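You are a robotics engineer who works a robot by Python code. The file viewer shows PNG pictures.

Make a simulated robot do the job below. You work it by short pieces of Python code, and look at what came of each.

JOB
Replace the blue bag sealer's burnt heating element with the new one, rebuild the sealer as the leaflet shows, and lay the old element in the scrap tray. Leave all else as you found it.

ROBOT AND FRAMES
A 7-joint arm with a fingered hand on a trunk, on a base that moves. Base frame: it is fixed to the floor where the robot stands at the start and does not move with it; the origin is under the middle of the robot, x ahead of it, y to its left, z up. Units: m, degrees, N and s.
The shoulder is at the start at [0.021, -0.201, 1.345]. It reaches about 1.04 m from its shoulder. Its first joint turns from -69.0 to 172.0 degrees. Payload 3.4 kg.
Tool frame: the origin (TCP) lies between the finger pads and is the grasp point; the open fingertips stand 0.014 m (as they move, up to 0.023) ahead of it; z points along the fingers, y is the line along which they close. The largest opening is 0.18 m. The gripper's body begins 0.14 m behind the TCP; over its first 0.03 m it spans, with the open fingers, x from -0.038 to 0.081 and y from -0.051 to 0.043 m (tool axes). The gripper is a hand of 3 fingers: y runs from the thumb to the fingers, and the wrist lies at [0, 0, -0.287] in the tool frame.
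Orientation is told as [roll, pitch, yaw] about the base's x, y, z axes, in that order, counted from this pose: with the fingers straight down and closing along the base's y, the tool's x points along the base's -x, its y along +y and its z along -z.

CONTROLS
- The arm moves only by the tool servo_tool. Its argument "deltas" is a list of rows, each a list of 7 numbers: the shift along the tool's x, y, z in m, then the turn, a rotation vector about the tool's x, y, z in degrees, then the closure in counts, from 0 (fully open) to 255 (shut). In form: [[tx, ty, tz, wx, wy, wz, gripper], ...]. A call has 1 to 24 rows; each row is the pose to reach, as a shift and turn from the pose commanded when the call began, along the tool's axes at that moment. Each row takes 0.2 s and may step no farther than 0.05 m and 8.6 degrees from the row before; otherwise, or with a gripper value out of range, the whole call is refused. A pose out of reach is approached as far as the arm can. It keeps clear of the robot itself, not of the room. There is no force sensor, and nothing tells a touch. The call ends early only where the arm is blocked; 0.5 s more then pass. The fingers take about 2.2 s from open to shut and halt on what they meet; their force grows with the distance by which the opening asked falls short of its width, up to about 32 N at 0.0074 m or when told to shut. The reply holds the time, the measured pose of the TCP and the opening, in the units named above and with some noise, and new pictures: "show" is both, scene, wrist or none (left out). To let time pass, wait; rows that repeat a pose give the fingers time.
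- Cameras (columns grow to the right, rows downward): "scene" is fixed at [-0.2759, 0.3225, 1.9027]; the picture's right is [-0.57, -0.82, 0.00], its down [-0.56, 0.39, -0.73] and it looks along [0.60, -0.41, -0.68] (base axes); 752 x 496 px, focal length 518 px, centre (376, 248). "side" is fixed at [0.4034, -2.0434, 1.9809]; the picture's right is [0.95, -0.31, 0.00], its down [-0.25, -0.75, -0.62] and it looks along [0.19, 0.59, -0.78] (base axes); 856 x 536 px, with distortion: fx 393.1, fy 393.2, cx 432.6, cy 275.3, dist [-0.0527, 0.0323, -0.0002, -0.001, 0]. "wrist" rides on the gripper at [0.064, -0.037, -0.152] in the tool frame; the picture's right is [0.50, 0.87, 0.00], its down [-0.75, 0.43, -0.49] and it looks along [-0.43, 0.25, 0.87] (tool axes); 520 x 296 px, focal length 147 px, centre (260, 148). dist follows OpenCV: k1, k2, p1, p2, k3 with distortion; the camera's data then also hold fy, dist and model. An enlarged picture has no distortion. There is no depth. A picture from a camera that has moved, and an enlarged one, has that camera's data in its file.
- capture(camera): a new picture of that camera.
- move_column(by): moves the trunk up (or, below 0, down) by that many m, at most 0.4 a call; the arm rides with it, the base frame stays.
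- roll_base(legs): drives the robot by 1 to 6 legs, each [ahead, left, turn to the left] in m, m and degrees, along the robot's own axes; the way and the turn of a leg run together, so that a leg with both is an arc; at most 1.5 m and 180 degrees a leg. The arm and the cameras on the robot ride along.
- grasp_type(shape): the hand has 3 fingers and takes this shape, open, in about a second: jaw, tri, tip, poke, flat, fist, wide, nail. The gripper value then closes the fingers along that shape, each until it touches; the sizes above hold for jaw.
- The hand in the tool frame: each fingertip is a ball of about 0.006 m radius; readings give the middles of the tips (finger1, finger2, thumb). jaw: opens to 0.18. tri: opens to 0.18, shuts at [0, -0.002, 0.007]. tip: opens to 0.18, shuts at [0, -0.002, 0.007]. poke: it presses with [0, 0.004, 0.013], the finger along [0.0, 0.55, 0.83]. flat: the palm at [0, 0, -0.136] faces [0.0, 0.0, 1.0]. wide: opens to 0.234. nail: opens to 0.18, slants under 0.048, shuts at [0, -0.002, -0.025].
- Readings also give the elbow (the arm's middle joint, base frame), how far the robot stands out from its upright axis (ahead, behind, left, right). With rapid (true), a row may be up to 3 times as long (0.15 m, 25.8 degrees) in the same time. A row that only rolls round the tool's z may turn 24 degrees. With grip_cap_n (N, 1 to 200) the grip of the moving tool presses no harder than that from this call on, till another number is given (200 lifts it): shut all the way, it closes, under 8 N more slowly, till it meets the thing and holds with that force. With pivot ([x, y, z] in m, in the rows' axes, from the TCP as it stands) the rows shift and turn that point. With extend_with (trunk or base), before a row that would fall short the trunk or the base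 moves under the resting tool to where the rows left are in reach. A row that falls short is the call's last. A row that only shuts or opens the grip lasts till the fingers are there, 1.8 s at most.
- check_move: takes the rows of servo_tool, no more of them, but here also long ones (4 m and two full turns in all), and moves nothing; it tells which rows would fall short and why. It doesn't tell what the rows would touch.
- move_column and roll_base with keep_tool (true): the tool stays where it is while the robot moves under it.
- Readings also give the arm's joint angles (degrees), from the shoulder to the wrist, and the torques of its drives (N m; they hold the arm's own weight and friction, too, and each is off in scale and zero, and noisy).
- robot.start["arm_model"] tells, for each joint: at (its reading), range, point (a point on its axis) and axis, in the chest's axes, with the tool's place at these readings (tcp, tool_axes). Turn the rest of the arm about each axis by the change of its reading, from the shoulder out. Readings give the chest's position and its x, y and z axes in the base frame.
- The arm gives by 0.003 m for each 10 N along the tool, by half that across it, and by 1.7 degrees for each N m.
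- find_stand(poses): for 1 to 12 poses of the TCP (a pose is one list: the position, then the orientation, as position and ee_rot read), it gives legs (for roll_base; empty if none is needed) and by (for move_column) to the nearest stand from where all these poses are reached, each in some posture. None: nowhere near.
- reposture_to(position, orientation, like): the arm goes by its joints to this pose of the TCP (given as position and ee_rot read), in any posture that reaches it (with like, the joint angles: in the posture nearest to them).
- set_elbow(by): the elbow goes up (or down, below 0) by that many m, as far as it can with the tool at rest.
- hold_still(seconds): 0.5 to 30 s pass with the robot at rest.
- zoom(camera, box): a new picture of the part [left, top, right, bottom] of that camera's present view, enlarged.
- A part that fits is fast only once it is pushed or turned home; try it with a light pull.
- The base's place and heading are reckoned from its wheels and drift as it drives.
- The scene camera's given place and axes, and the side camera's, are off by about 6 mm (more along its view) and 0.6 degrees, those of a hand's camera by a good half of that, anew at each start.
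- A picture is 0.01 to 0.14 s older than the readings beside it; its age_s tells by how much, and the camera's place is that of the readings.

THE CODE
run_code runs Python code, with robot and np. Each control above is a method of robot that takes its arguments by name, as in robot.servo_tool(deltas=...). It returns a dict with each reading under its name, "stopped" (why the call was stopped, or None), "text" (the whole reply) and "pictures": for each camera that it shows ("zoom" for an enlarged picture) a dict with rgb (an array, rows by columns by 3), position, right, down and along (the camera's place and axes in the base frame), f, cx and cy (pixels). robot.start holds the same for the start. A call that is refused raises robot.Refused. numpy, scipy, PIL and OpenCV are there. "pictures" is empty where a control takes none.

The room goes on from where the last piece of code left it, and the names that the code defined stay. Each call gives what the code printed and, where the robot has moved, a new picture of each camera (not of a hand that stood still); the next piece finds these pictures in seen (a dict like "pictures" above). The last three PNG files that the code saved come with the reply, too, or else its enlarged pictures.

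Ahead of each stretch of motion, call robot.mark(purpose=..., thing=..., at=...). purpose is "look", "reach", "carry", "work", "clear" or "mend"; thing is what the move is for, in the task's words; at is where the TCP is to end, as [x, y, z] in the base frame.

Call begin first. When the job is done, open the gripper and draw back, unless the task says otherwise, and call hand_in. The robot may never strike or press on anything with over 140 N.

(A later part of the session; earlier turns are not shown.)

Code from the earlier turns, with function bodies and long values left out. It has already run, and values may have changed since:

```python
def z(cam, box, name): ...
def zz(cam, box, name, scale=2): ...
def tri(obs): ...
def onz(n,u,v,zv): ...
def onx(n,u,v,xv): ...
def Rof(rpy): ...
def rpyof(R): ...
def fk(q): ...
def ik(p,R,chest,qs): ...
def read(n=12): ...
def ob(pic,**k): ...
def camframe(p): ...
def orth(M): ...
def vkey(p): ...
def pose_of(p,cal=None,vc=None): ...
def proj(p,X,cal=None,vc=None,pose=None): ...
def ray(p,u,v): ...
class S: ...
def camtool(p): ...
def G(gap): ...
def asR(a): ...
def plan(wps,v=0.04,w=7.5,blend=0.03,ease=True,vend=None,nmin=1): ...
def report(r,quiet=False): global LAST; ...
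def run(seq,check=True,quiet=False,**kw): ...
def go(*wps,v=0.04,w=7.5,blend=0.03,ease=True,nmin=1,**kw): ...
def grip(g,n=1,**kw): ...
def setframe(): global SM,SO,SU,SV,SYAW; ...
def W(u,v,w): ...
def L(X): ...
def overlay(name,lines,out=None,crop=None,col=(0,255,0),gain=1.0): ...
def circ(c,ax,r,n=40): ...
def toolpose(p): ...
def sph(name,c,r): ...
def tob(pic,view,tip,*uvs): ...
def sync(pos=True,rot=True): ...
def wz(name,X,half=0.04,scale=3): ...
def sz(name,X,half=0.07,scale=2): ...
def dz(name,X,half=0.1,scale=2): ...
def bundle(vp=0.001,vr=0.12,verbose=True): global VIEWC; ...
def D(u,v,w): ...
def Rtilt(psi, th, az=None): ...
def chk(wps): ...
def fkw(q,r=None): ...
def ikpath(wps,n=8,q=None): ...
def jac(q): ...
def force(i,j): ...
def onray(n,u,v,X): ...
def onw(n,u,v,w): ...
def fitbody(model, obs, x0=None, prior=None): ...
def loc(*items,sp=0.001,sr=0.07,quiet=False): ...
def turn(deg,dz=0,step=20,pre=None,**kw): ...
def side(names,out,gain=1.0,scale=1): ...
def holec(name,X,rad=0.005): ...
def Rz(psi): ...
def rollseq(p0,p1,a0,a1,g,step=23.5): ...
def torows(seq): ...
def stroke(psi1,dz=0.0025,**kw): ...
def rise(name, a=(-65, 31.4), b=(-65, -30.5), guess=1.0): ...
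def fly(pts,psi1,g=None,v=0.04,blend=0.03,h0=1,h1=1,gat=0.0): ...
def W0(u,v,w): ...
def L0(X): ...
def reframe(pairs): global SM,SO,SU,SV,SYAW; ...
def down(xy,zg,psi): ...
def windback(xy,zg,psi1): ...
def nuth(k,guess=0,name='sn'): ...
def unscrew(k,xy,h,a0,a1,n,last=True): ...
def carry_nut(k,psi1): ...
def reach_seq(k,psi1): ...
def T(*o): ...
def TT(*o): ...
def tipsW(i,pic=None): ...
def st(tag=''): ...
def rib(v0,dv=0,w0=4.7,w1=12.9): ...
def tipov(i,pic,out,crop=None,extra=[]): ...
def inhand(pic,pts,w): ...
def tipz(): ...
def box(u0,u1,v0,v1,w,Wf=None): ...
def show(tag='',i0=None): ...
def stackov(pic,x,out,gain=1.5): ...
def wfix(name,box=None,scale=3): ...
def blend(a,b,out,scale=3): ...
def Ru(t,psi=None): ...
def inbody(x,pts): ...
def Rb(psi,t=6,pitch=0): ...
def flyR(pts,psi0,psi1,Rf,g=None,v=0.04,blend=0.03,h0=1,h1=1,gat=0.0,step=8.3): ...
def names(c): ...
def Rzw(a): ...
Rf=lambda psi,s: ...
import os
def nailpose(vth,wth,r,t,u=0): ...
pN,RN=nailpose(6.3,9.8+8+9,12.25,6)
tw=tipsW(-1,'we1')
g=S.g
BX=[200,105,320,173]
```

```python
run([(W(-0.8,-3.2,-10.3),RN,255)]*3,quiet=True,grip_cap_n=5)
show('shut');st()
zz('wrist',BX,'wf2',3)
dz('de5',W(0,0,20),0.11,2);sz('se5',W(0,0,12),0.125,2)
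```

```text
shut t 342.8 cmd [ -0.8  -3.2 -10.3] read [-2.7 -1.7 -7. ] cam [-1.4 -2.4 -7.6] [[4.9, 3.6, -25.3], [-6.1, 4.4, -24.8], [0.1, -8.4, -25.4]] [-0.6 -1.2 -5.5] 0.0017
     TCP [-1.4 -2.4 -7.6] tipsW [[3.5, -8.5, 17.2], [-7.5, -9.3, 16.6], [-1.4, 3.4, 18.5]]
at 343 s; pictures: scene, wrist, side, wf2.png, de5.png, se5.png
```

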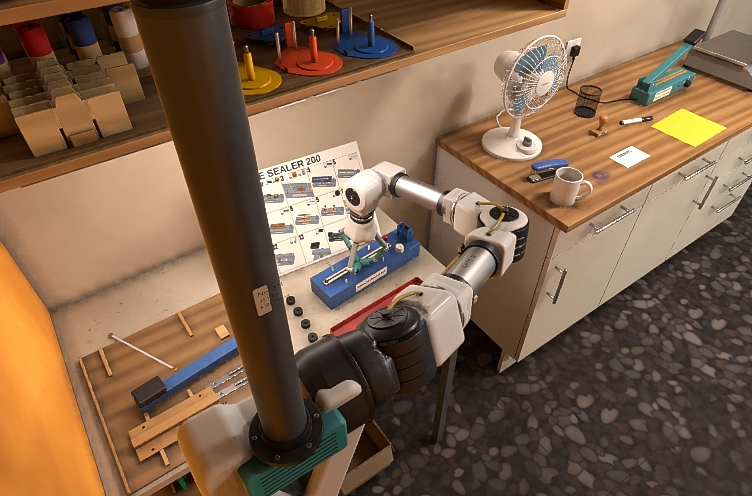

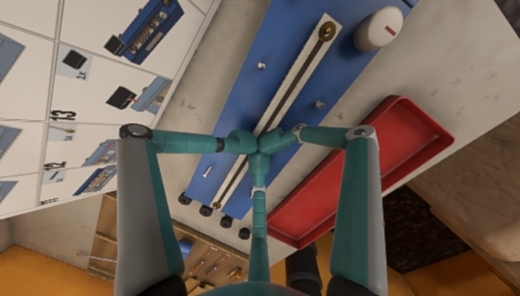

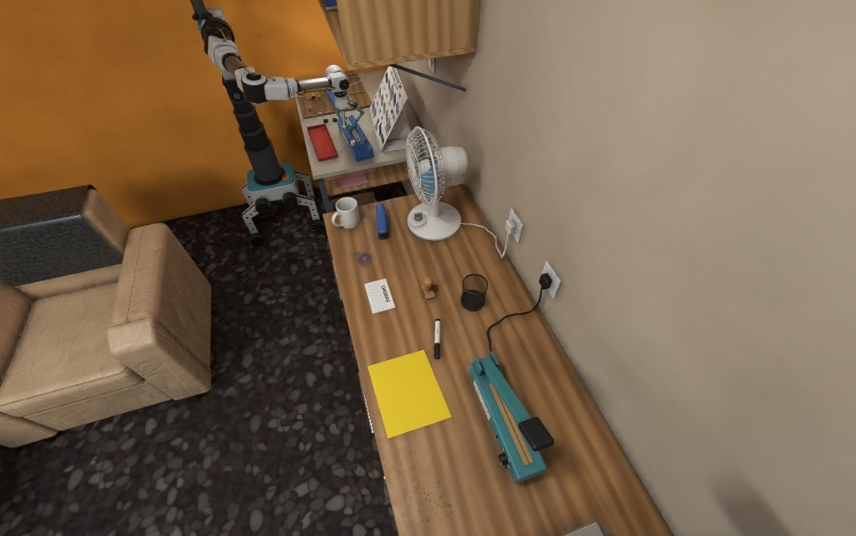

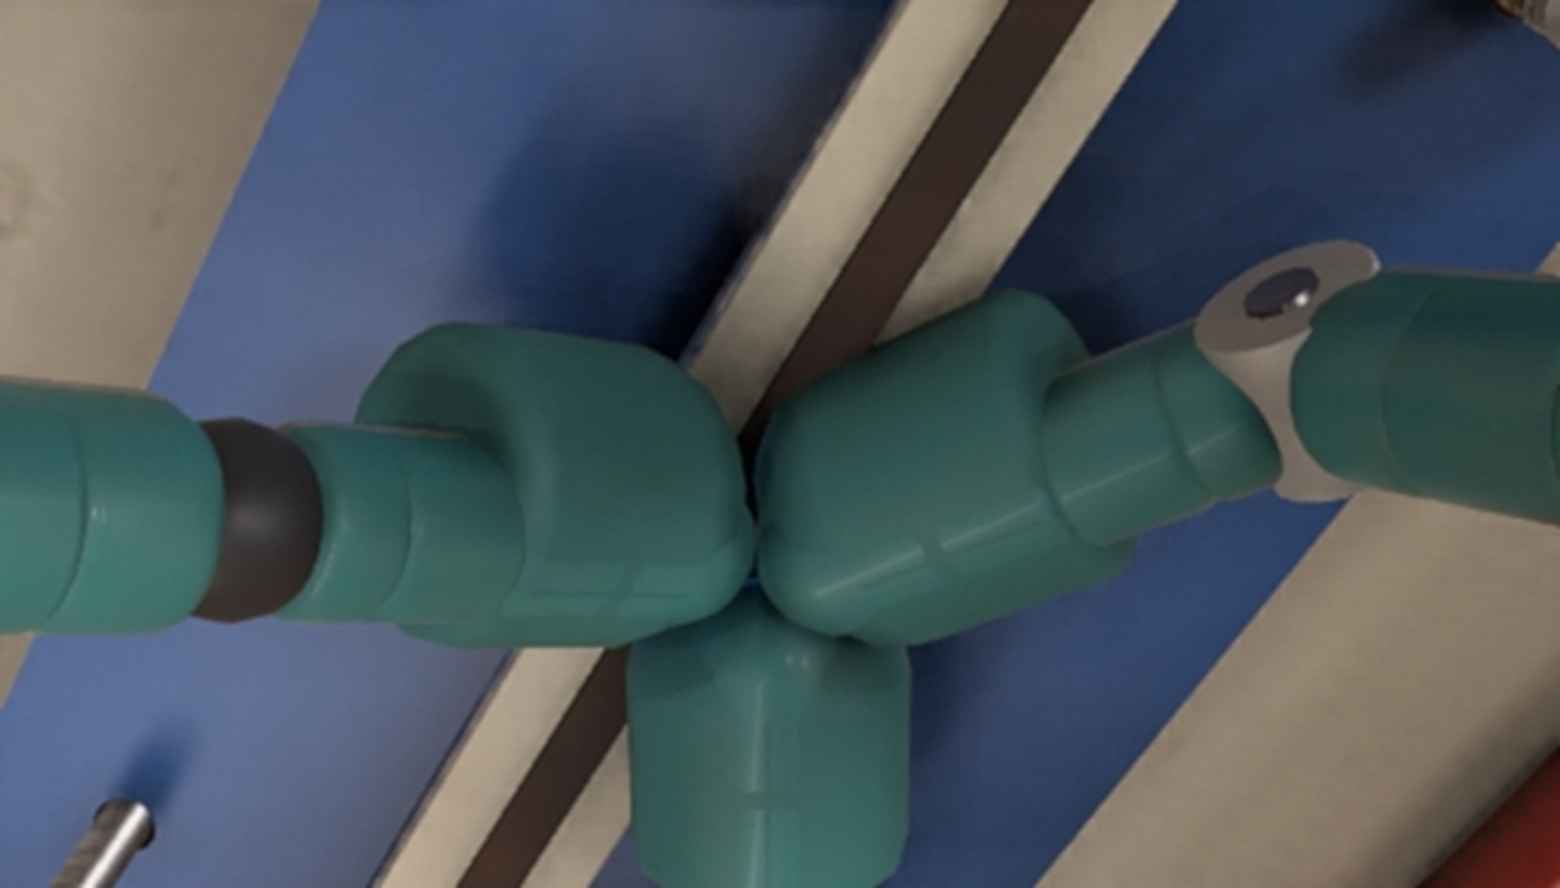

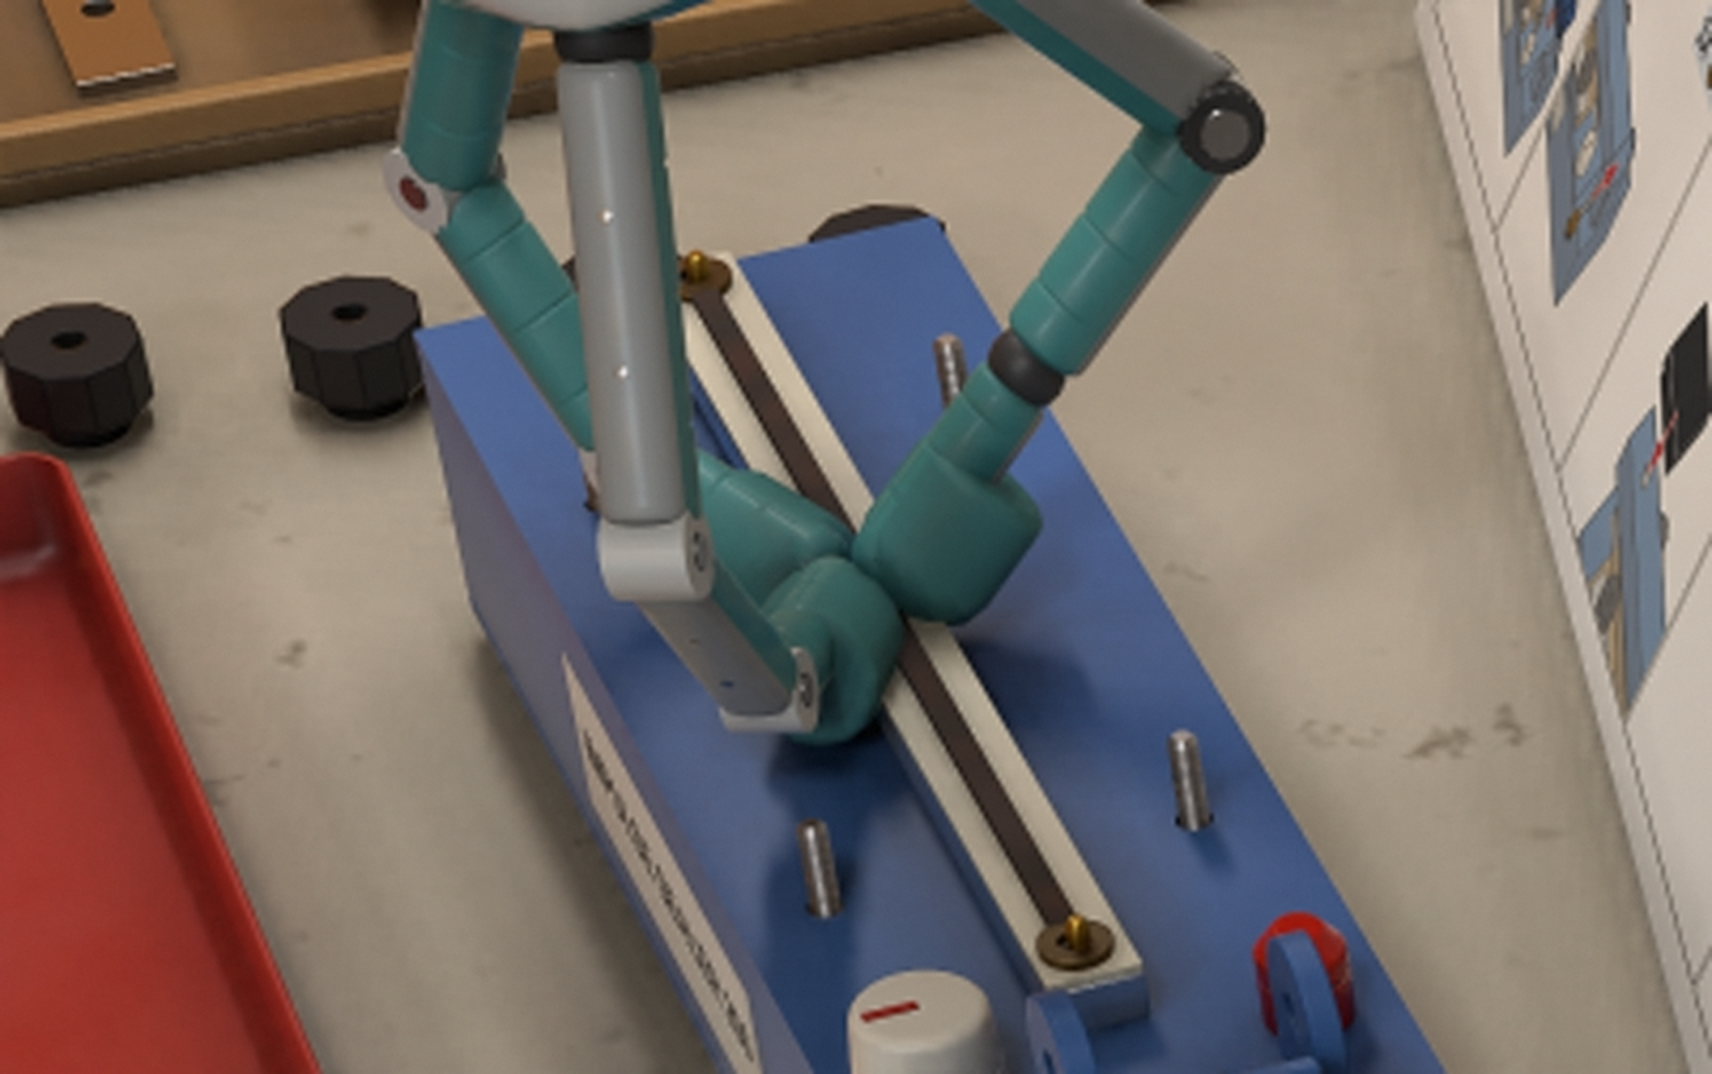

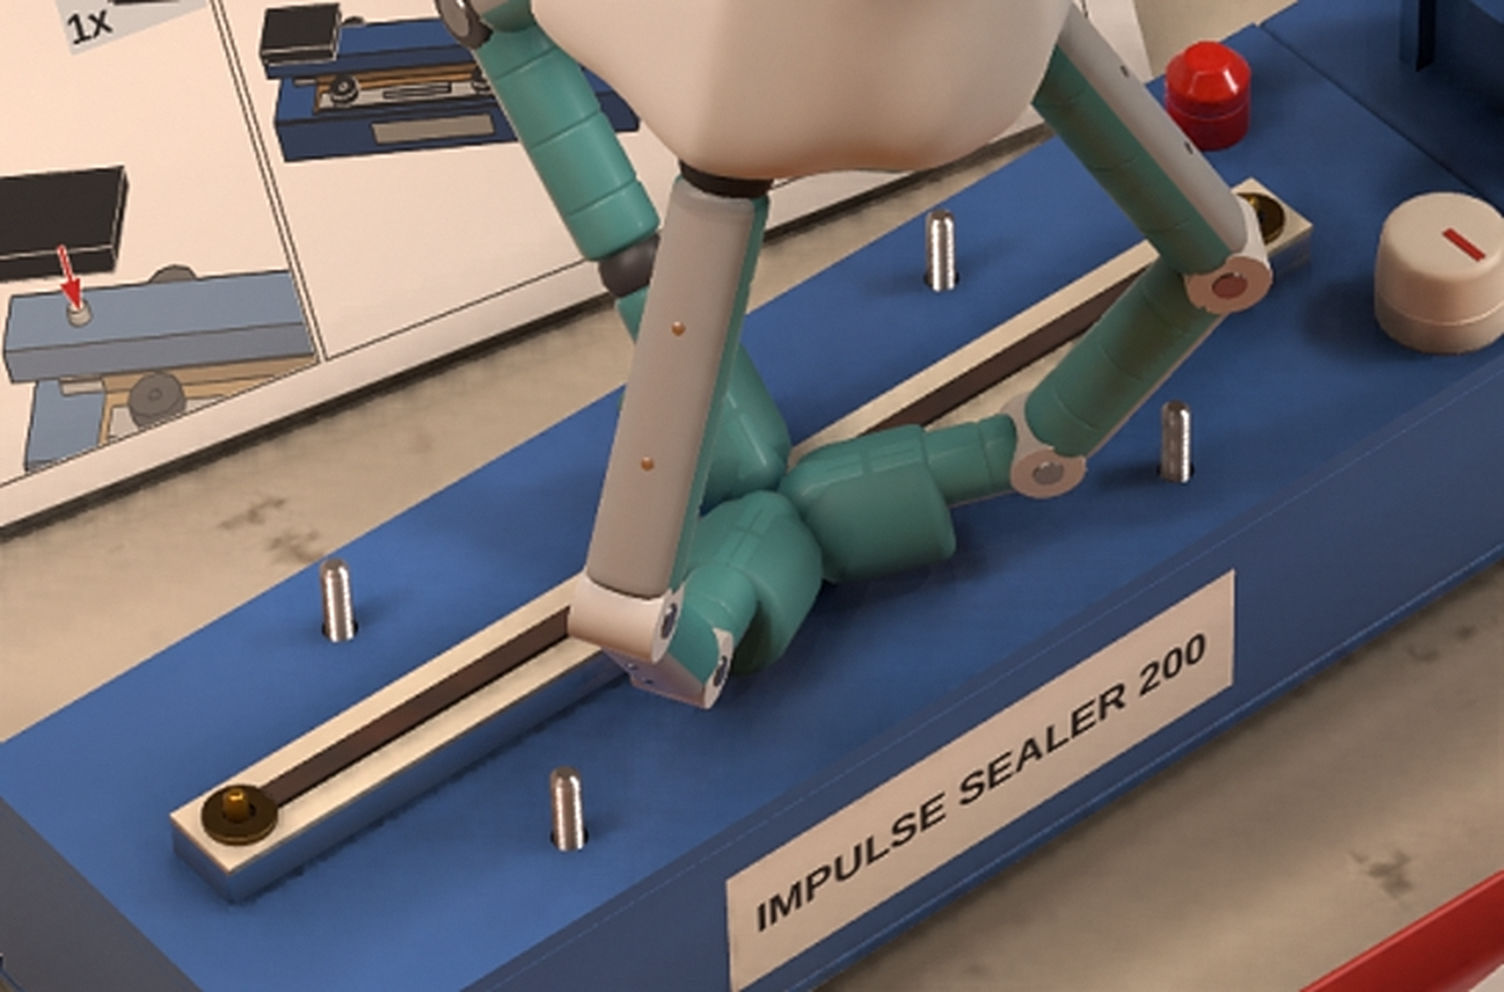

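```python
robot.mark(purpose='carry',thing='burnt heating element',at=[0.425,-0.195,0.83])
run([(W(-0.8,-2.7,w),RN,255) for w in (-8.5,-6.8,-5.2,-3.6)],quiet=True,grip_cap_n=5)
show('lift');st()
zz('wrist',BX,'wf3',3)
dz('de6',W(0,0,20),0.11,2);sz('se6',W(0,0,12),0.125,2)
```

```text
lift t 344.1 cmd [-0.8 -2.7 -3.6] read [-0.9 -3.4 -5.1] cam [-0.2 -2.4 -6.1] [[5.0, 2.8, -24.8], [-6.1, 3.0, -24.6], [0.6, -7.9, -23.4]] [ 0.2 -0.3  1.5] 0.001
     TCP [-0.2 -2.4 -6.1] tipsW [[4.8, -7.6, 18.3], [-6.3, -7.8, 18.1], [0.4, 3.2, 18.0]]
at 344 s; pictures: scene, wrist, side, wf3.png, de6.png, se6.png
```

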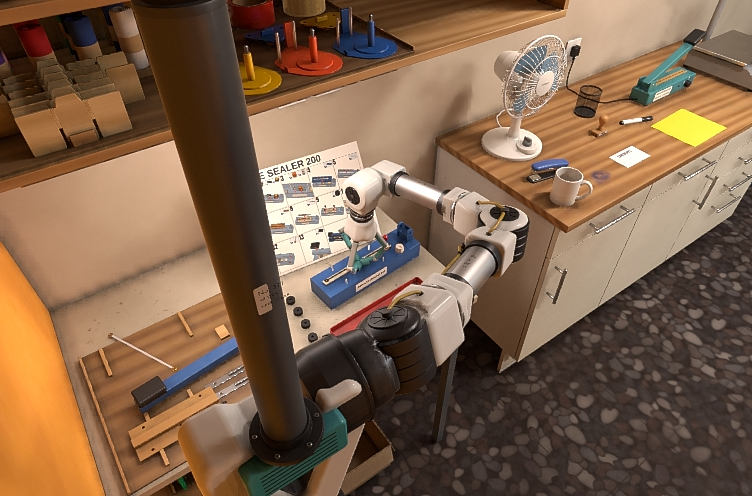

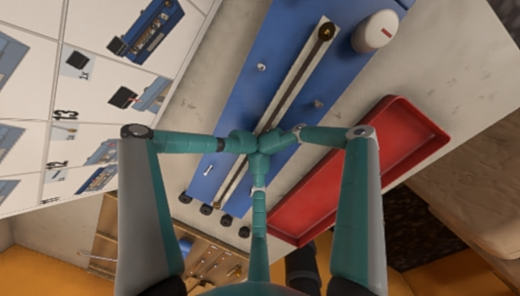

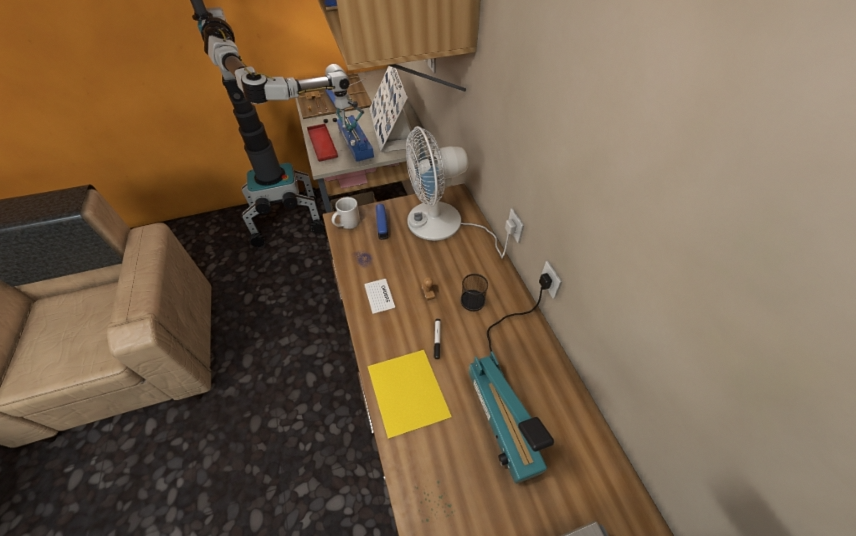

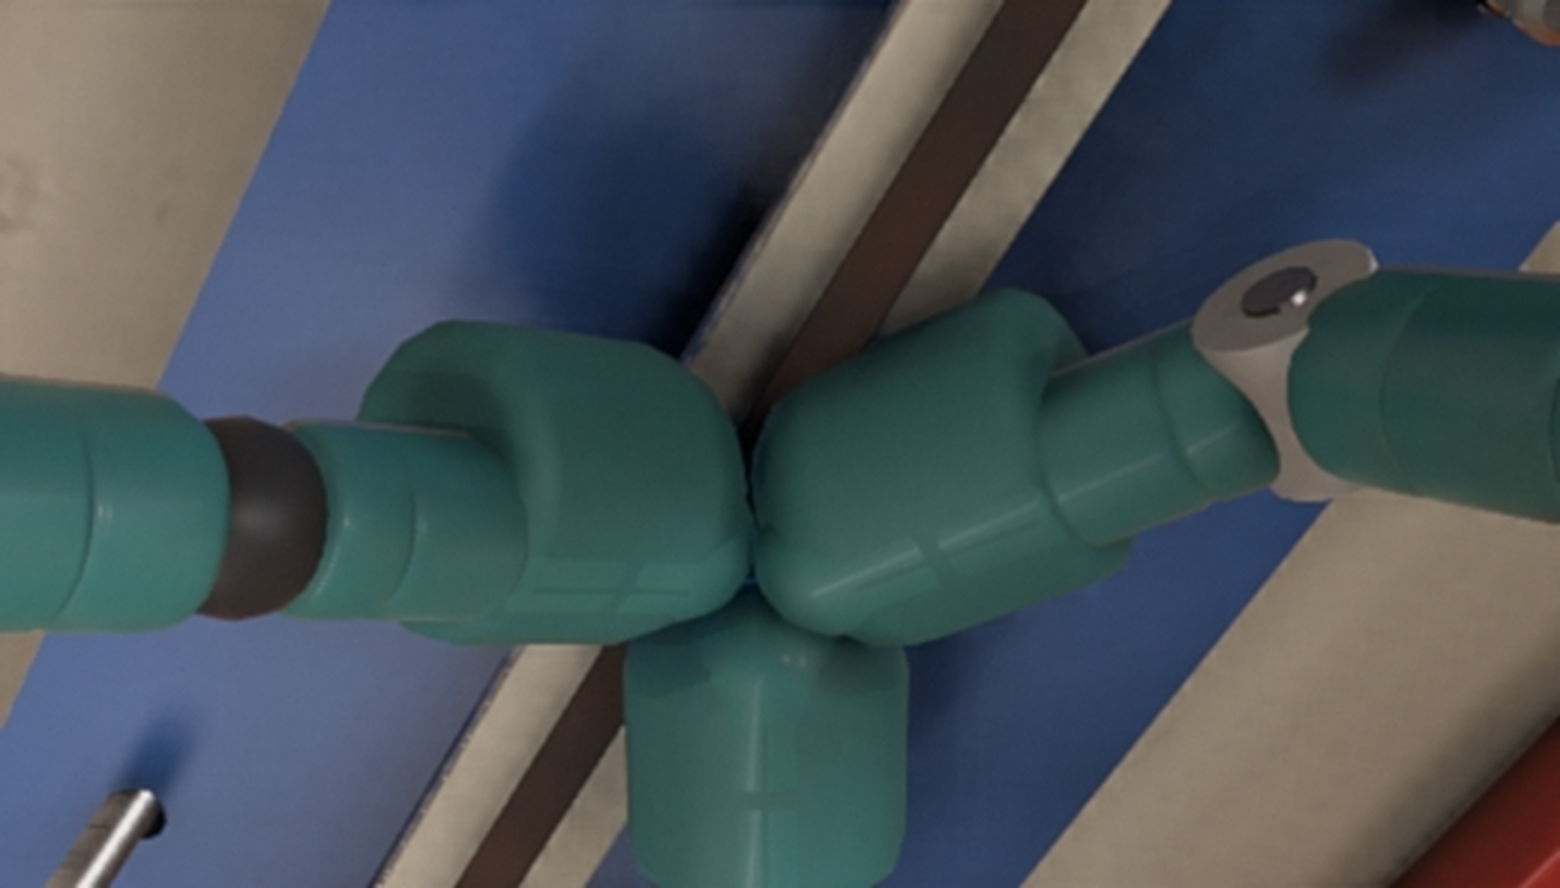

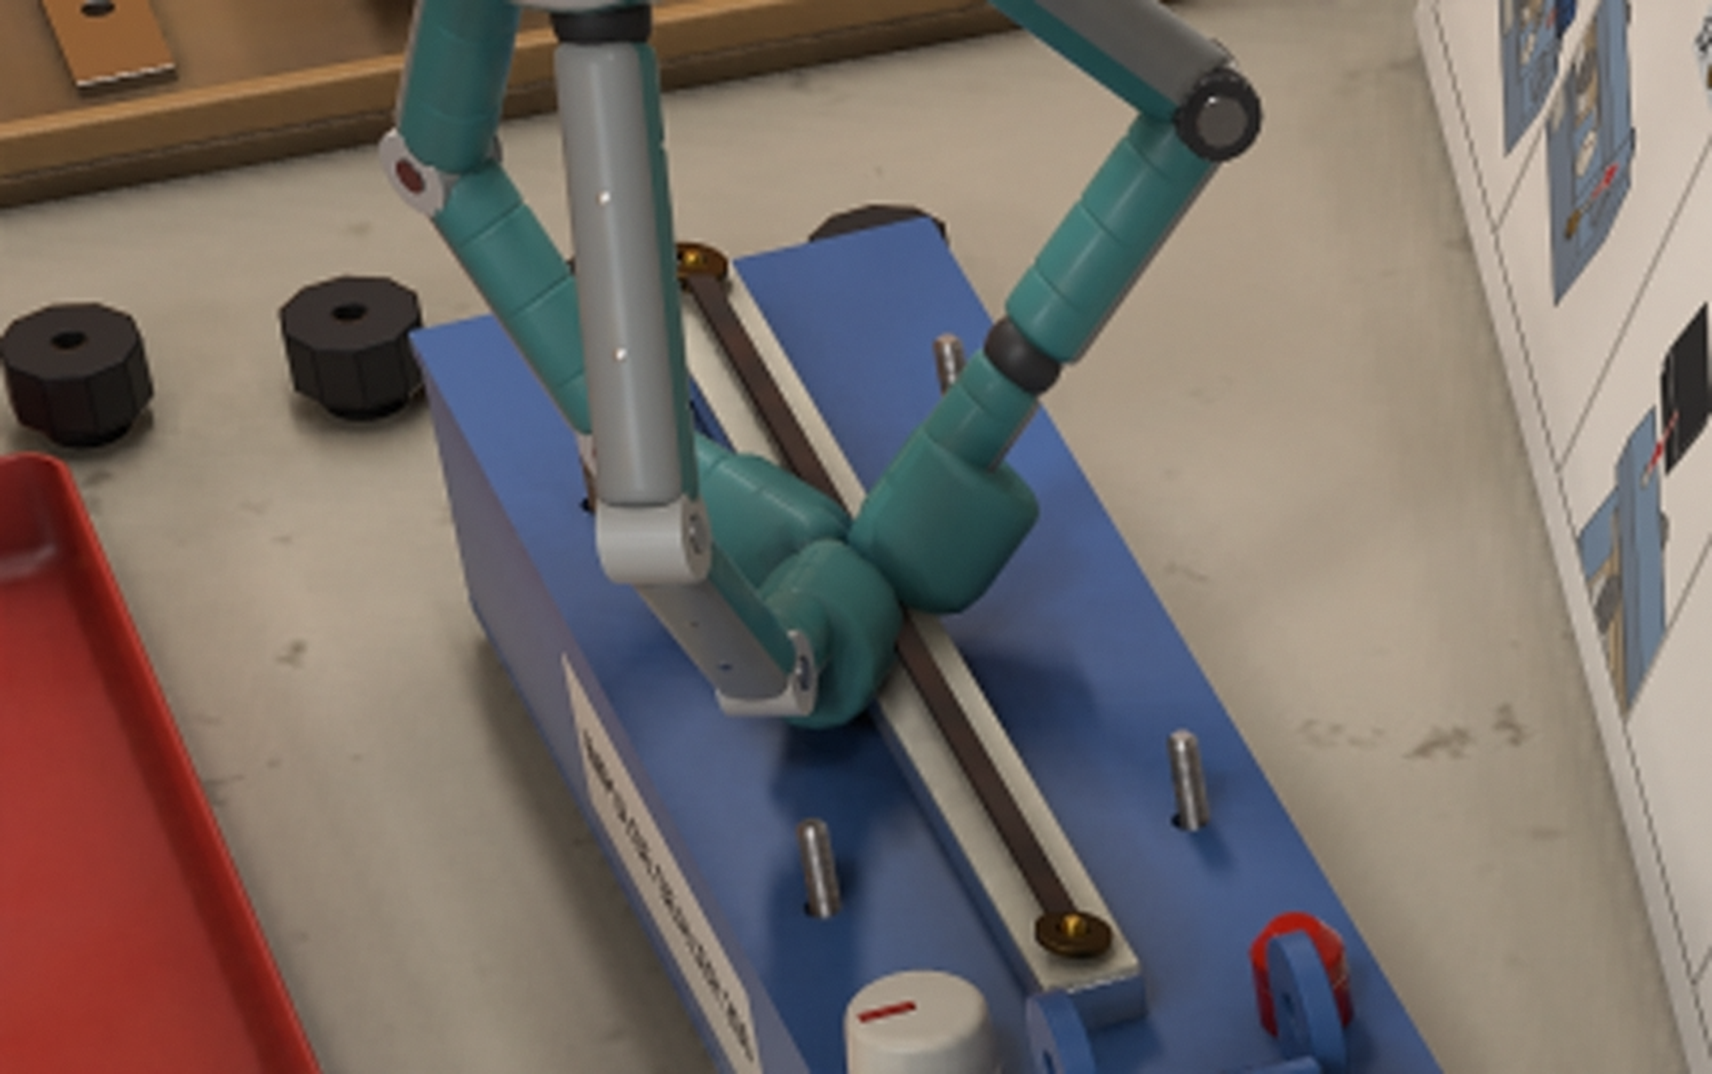

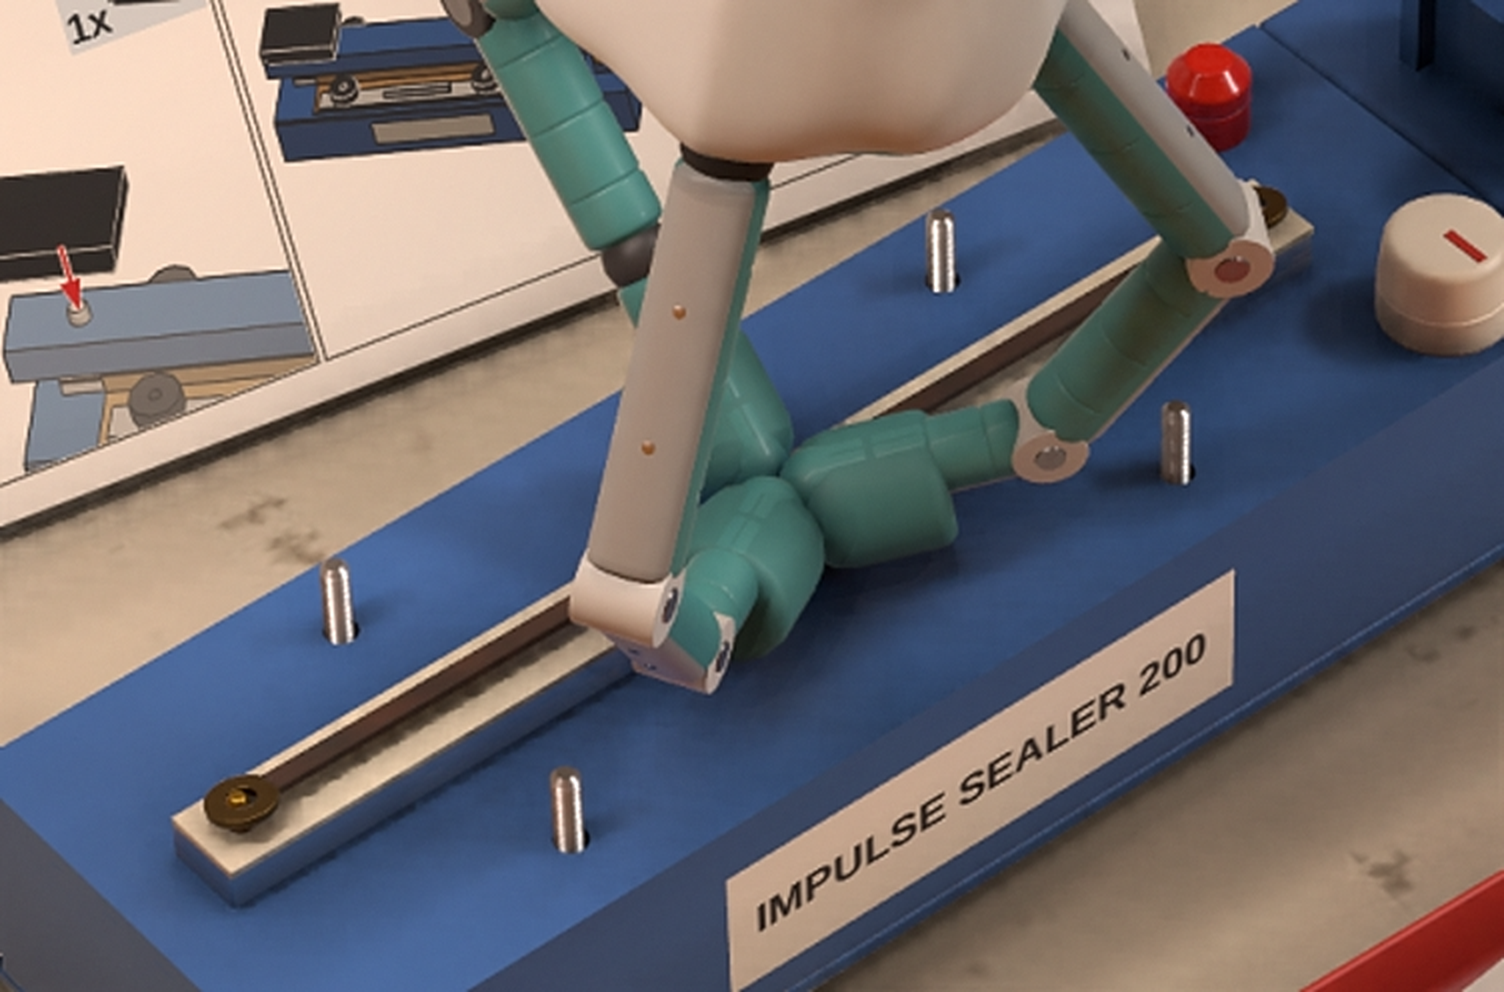

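```python
dz('dt1',np.array([0.42,-0.19,0.845]),0.2,2)
w=dict(robot.capture(camera='wrist')['pictures']['wrist'])
zz('wrist',[250,80,490,260],'wt1',3)
```

```text
at 344 s; pictures: dt1.png, wt1.png
```

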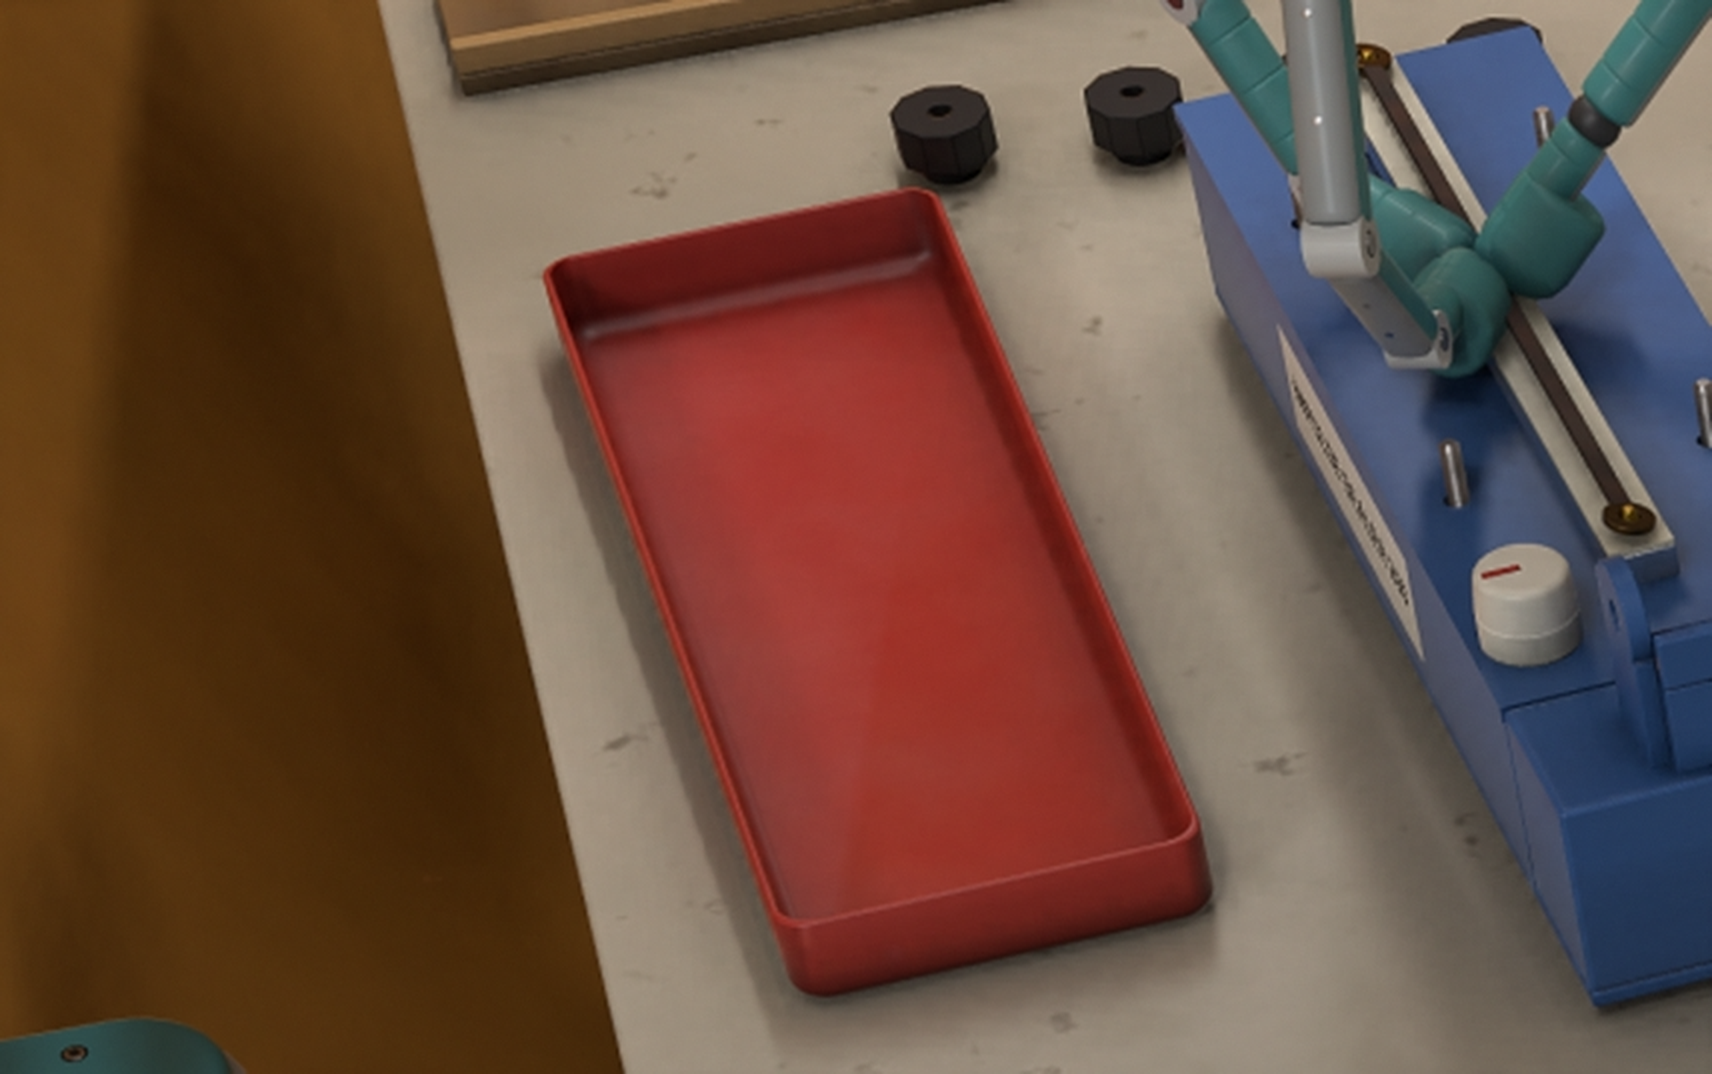

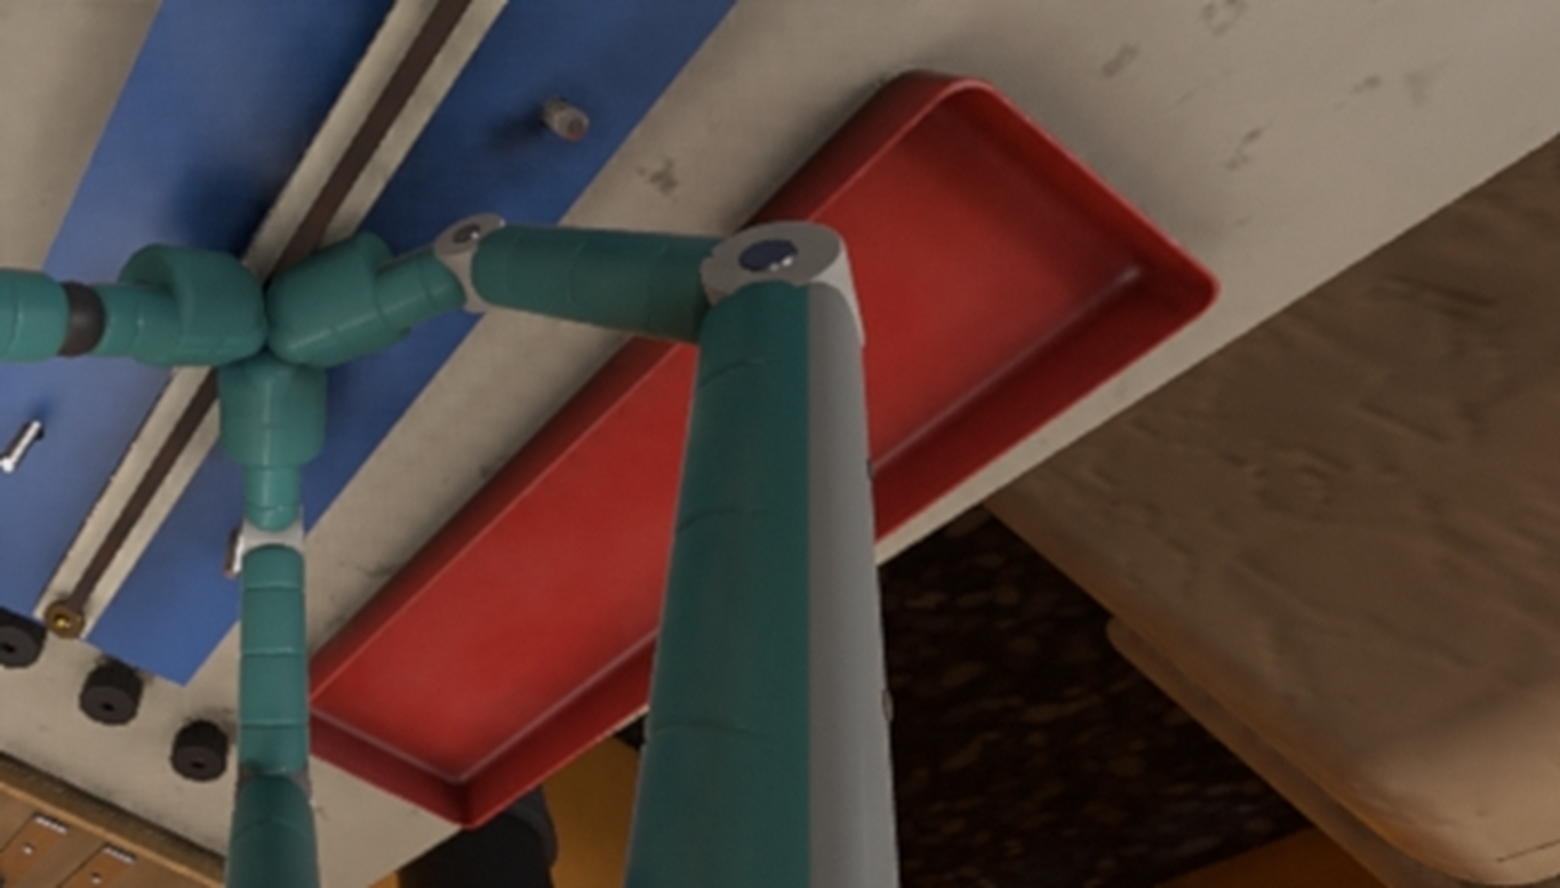

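```python
for o in [[('dt1',1193,834),('wt1',968,82)],[('dt1',785,922),('wt1',1217,288)],[('dt1',550,266),('wt1',466,826)]]:
    print(tri(o))
cs=[onz('dt1',u,v,0.856) for u,v in [(1193,834),(785,922),(550,266),(928,191)]];print(np.round(cs,4),np.mean(cs,0))
d=cs[3]+cs[2]-cs[0]-cs[1];print(np.degrees(np.arctan2(d[1],d[0])))
# element pose in the grip
print(T(('de6',1073,932),('se6',1262,205)),T(('de6',696,261),('se6',240,799),('wt1',64,619)))
```

```text
(array([ 0.475 , -0.3372,  0.8515]), [0.00025983143031105504, 0.00025983143031103347])
(array([ 0.3811, -0.3435,  0.851 ]), [0.0017349429693430105, 0.001734942969342982])
(array([ 0.3623, -0.0477,  0.8501]), [0.0005636698293422779, 0.0005636698293424999])
[[ 0.4745 -0.3437  0.856 ]
 [ 0.38   -0.3487  0.856 ]
 [ 0.3623 -0.0569  0.856 ]
 [ 0.4571 -0.0516  0.856 ]] [ 0.4185 -0.2002  0.856 ]
93.4438344207354
(array([109.6,  -1.3,  14.2]), 0.4) (array([-107.3,   -0.4,   13.8]), 0.6)
at 344 s; pictures: none, as the robot has not moved
```

```python
RT=Ru(3,93.5);pt_=np.array([0.4157,-0.1925,0.8183])
robot.mark(purpose='carry',thing='burnt heating element',at=[float(x) for x in pt_])
lift=[(W(-0.8,-2.4,w),RN,255) for w in (-1.6,1.0,5.0)]
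p0=S.p;S.p=lift[-1][0]
seq=plan([(W(-2,-5,26),RN,255),(pt_+[0.01,0,0.085],RT,255),(pt_+[0,0,0.02],RT,255),(pt_+[0,0,0.004],RT,255)],v=[0.012,0.028,0.022,0.01],blend=0.03)
S.p=p0
seq=lift+seq;print(len(seq))
run(seq,quiet=False,grip_cap_n=5);S.psi=93.5
I0=len(S.log)-1
dz('dt2',np.array([0.42,-0.19,0.845]),0.16,2);zz('wrist',[150,10,400,230],'wt2',3);sz('se7',W(0,0,12),0.125,2)
```

```text
17
t 348.0 stop None | cmd [ 0.4157 -0.1925  0.8223] [-3.  -0.1 93.5] | read-cmd [ 0.4  2.  -0.2] cam-cmd [ 0.6  0.5 -1.2] [0.27 0.36 0.45]
  gap 0.001 tips [[5.0, 2.8, -24.8], [-6.1, 3.0, -24.6], [0.6, -7.9, -23.4]] q [55.1, 89.5, -77.3, 109.0, -99.4, 65.2, 17.6] tq [7.82, 12.1, 8.2, 2.15, 0.79, -0.04, 0.01]
at 348 s; pictures: scene, wrist, side, dt2.png, wt2.png, se7.png
```

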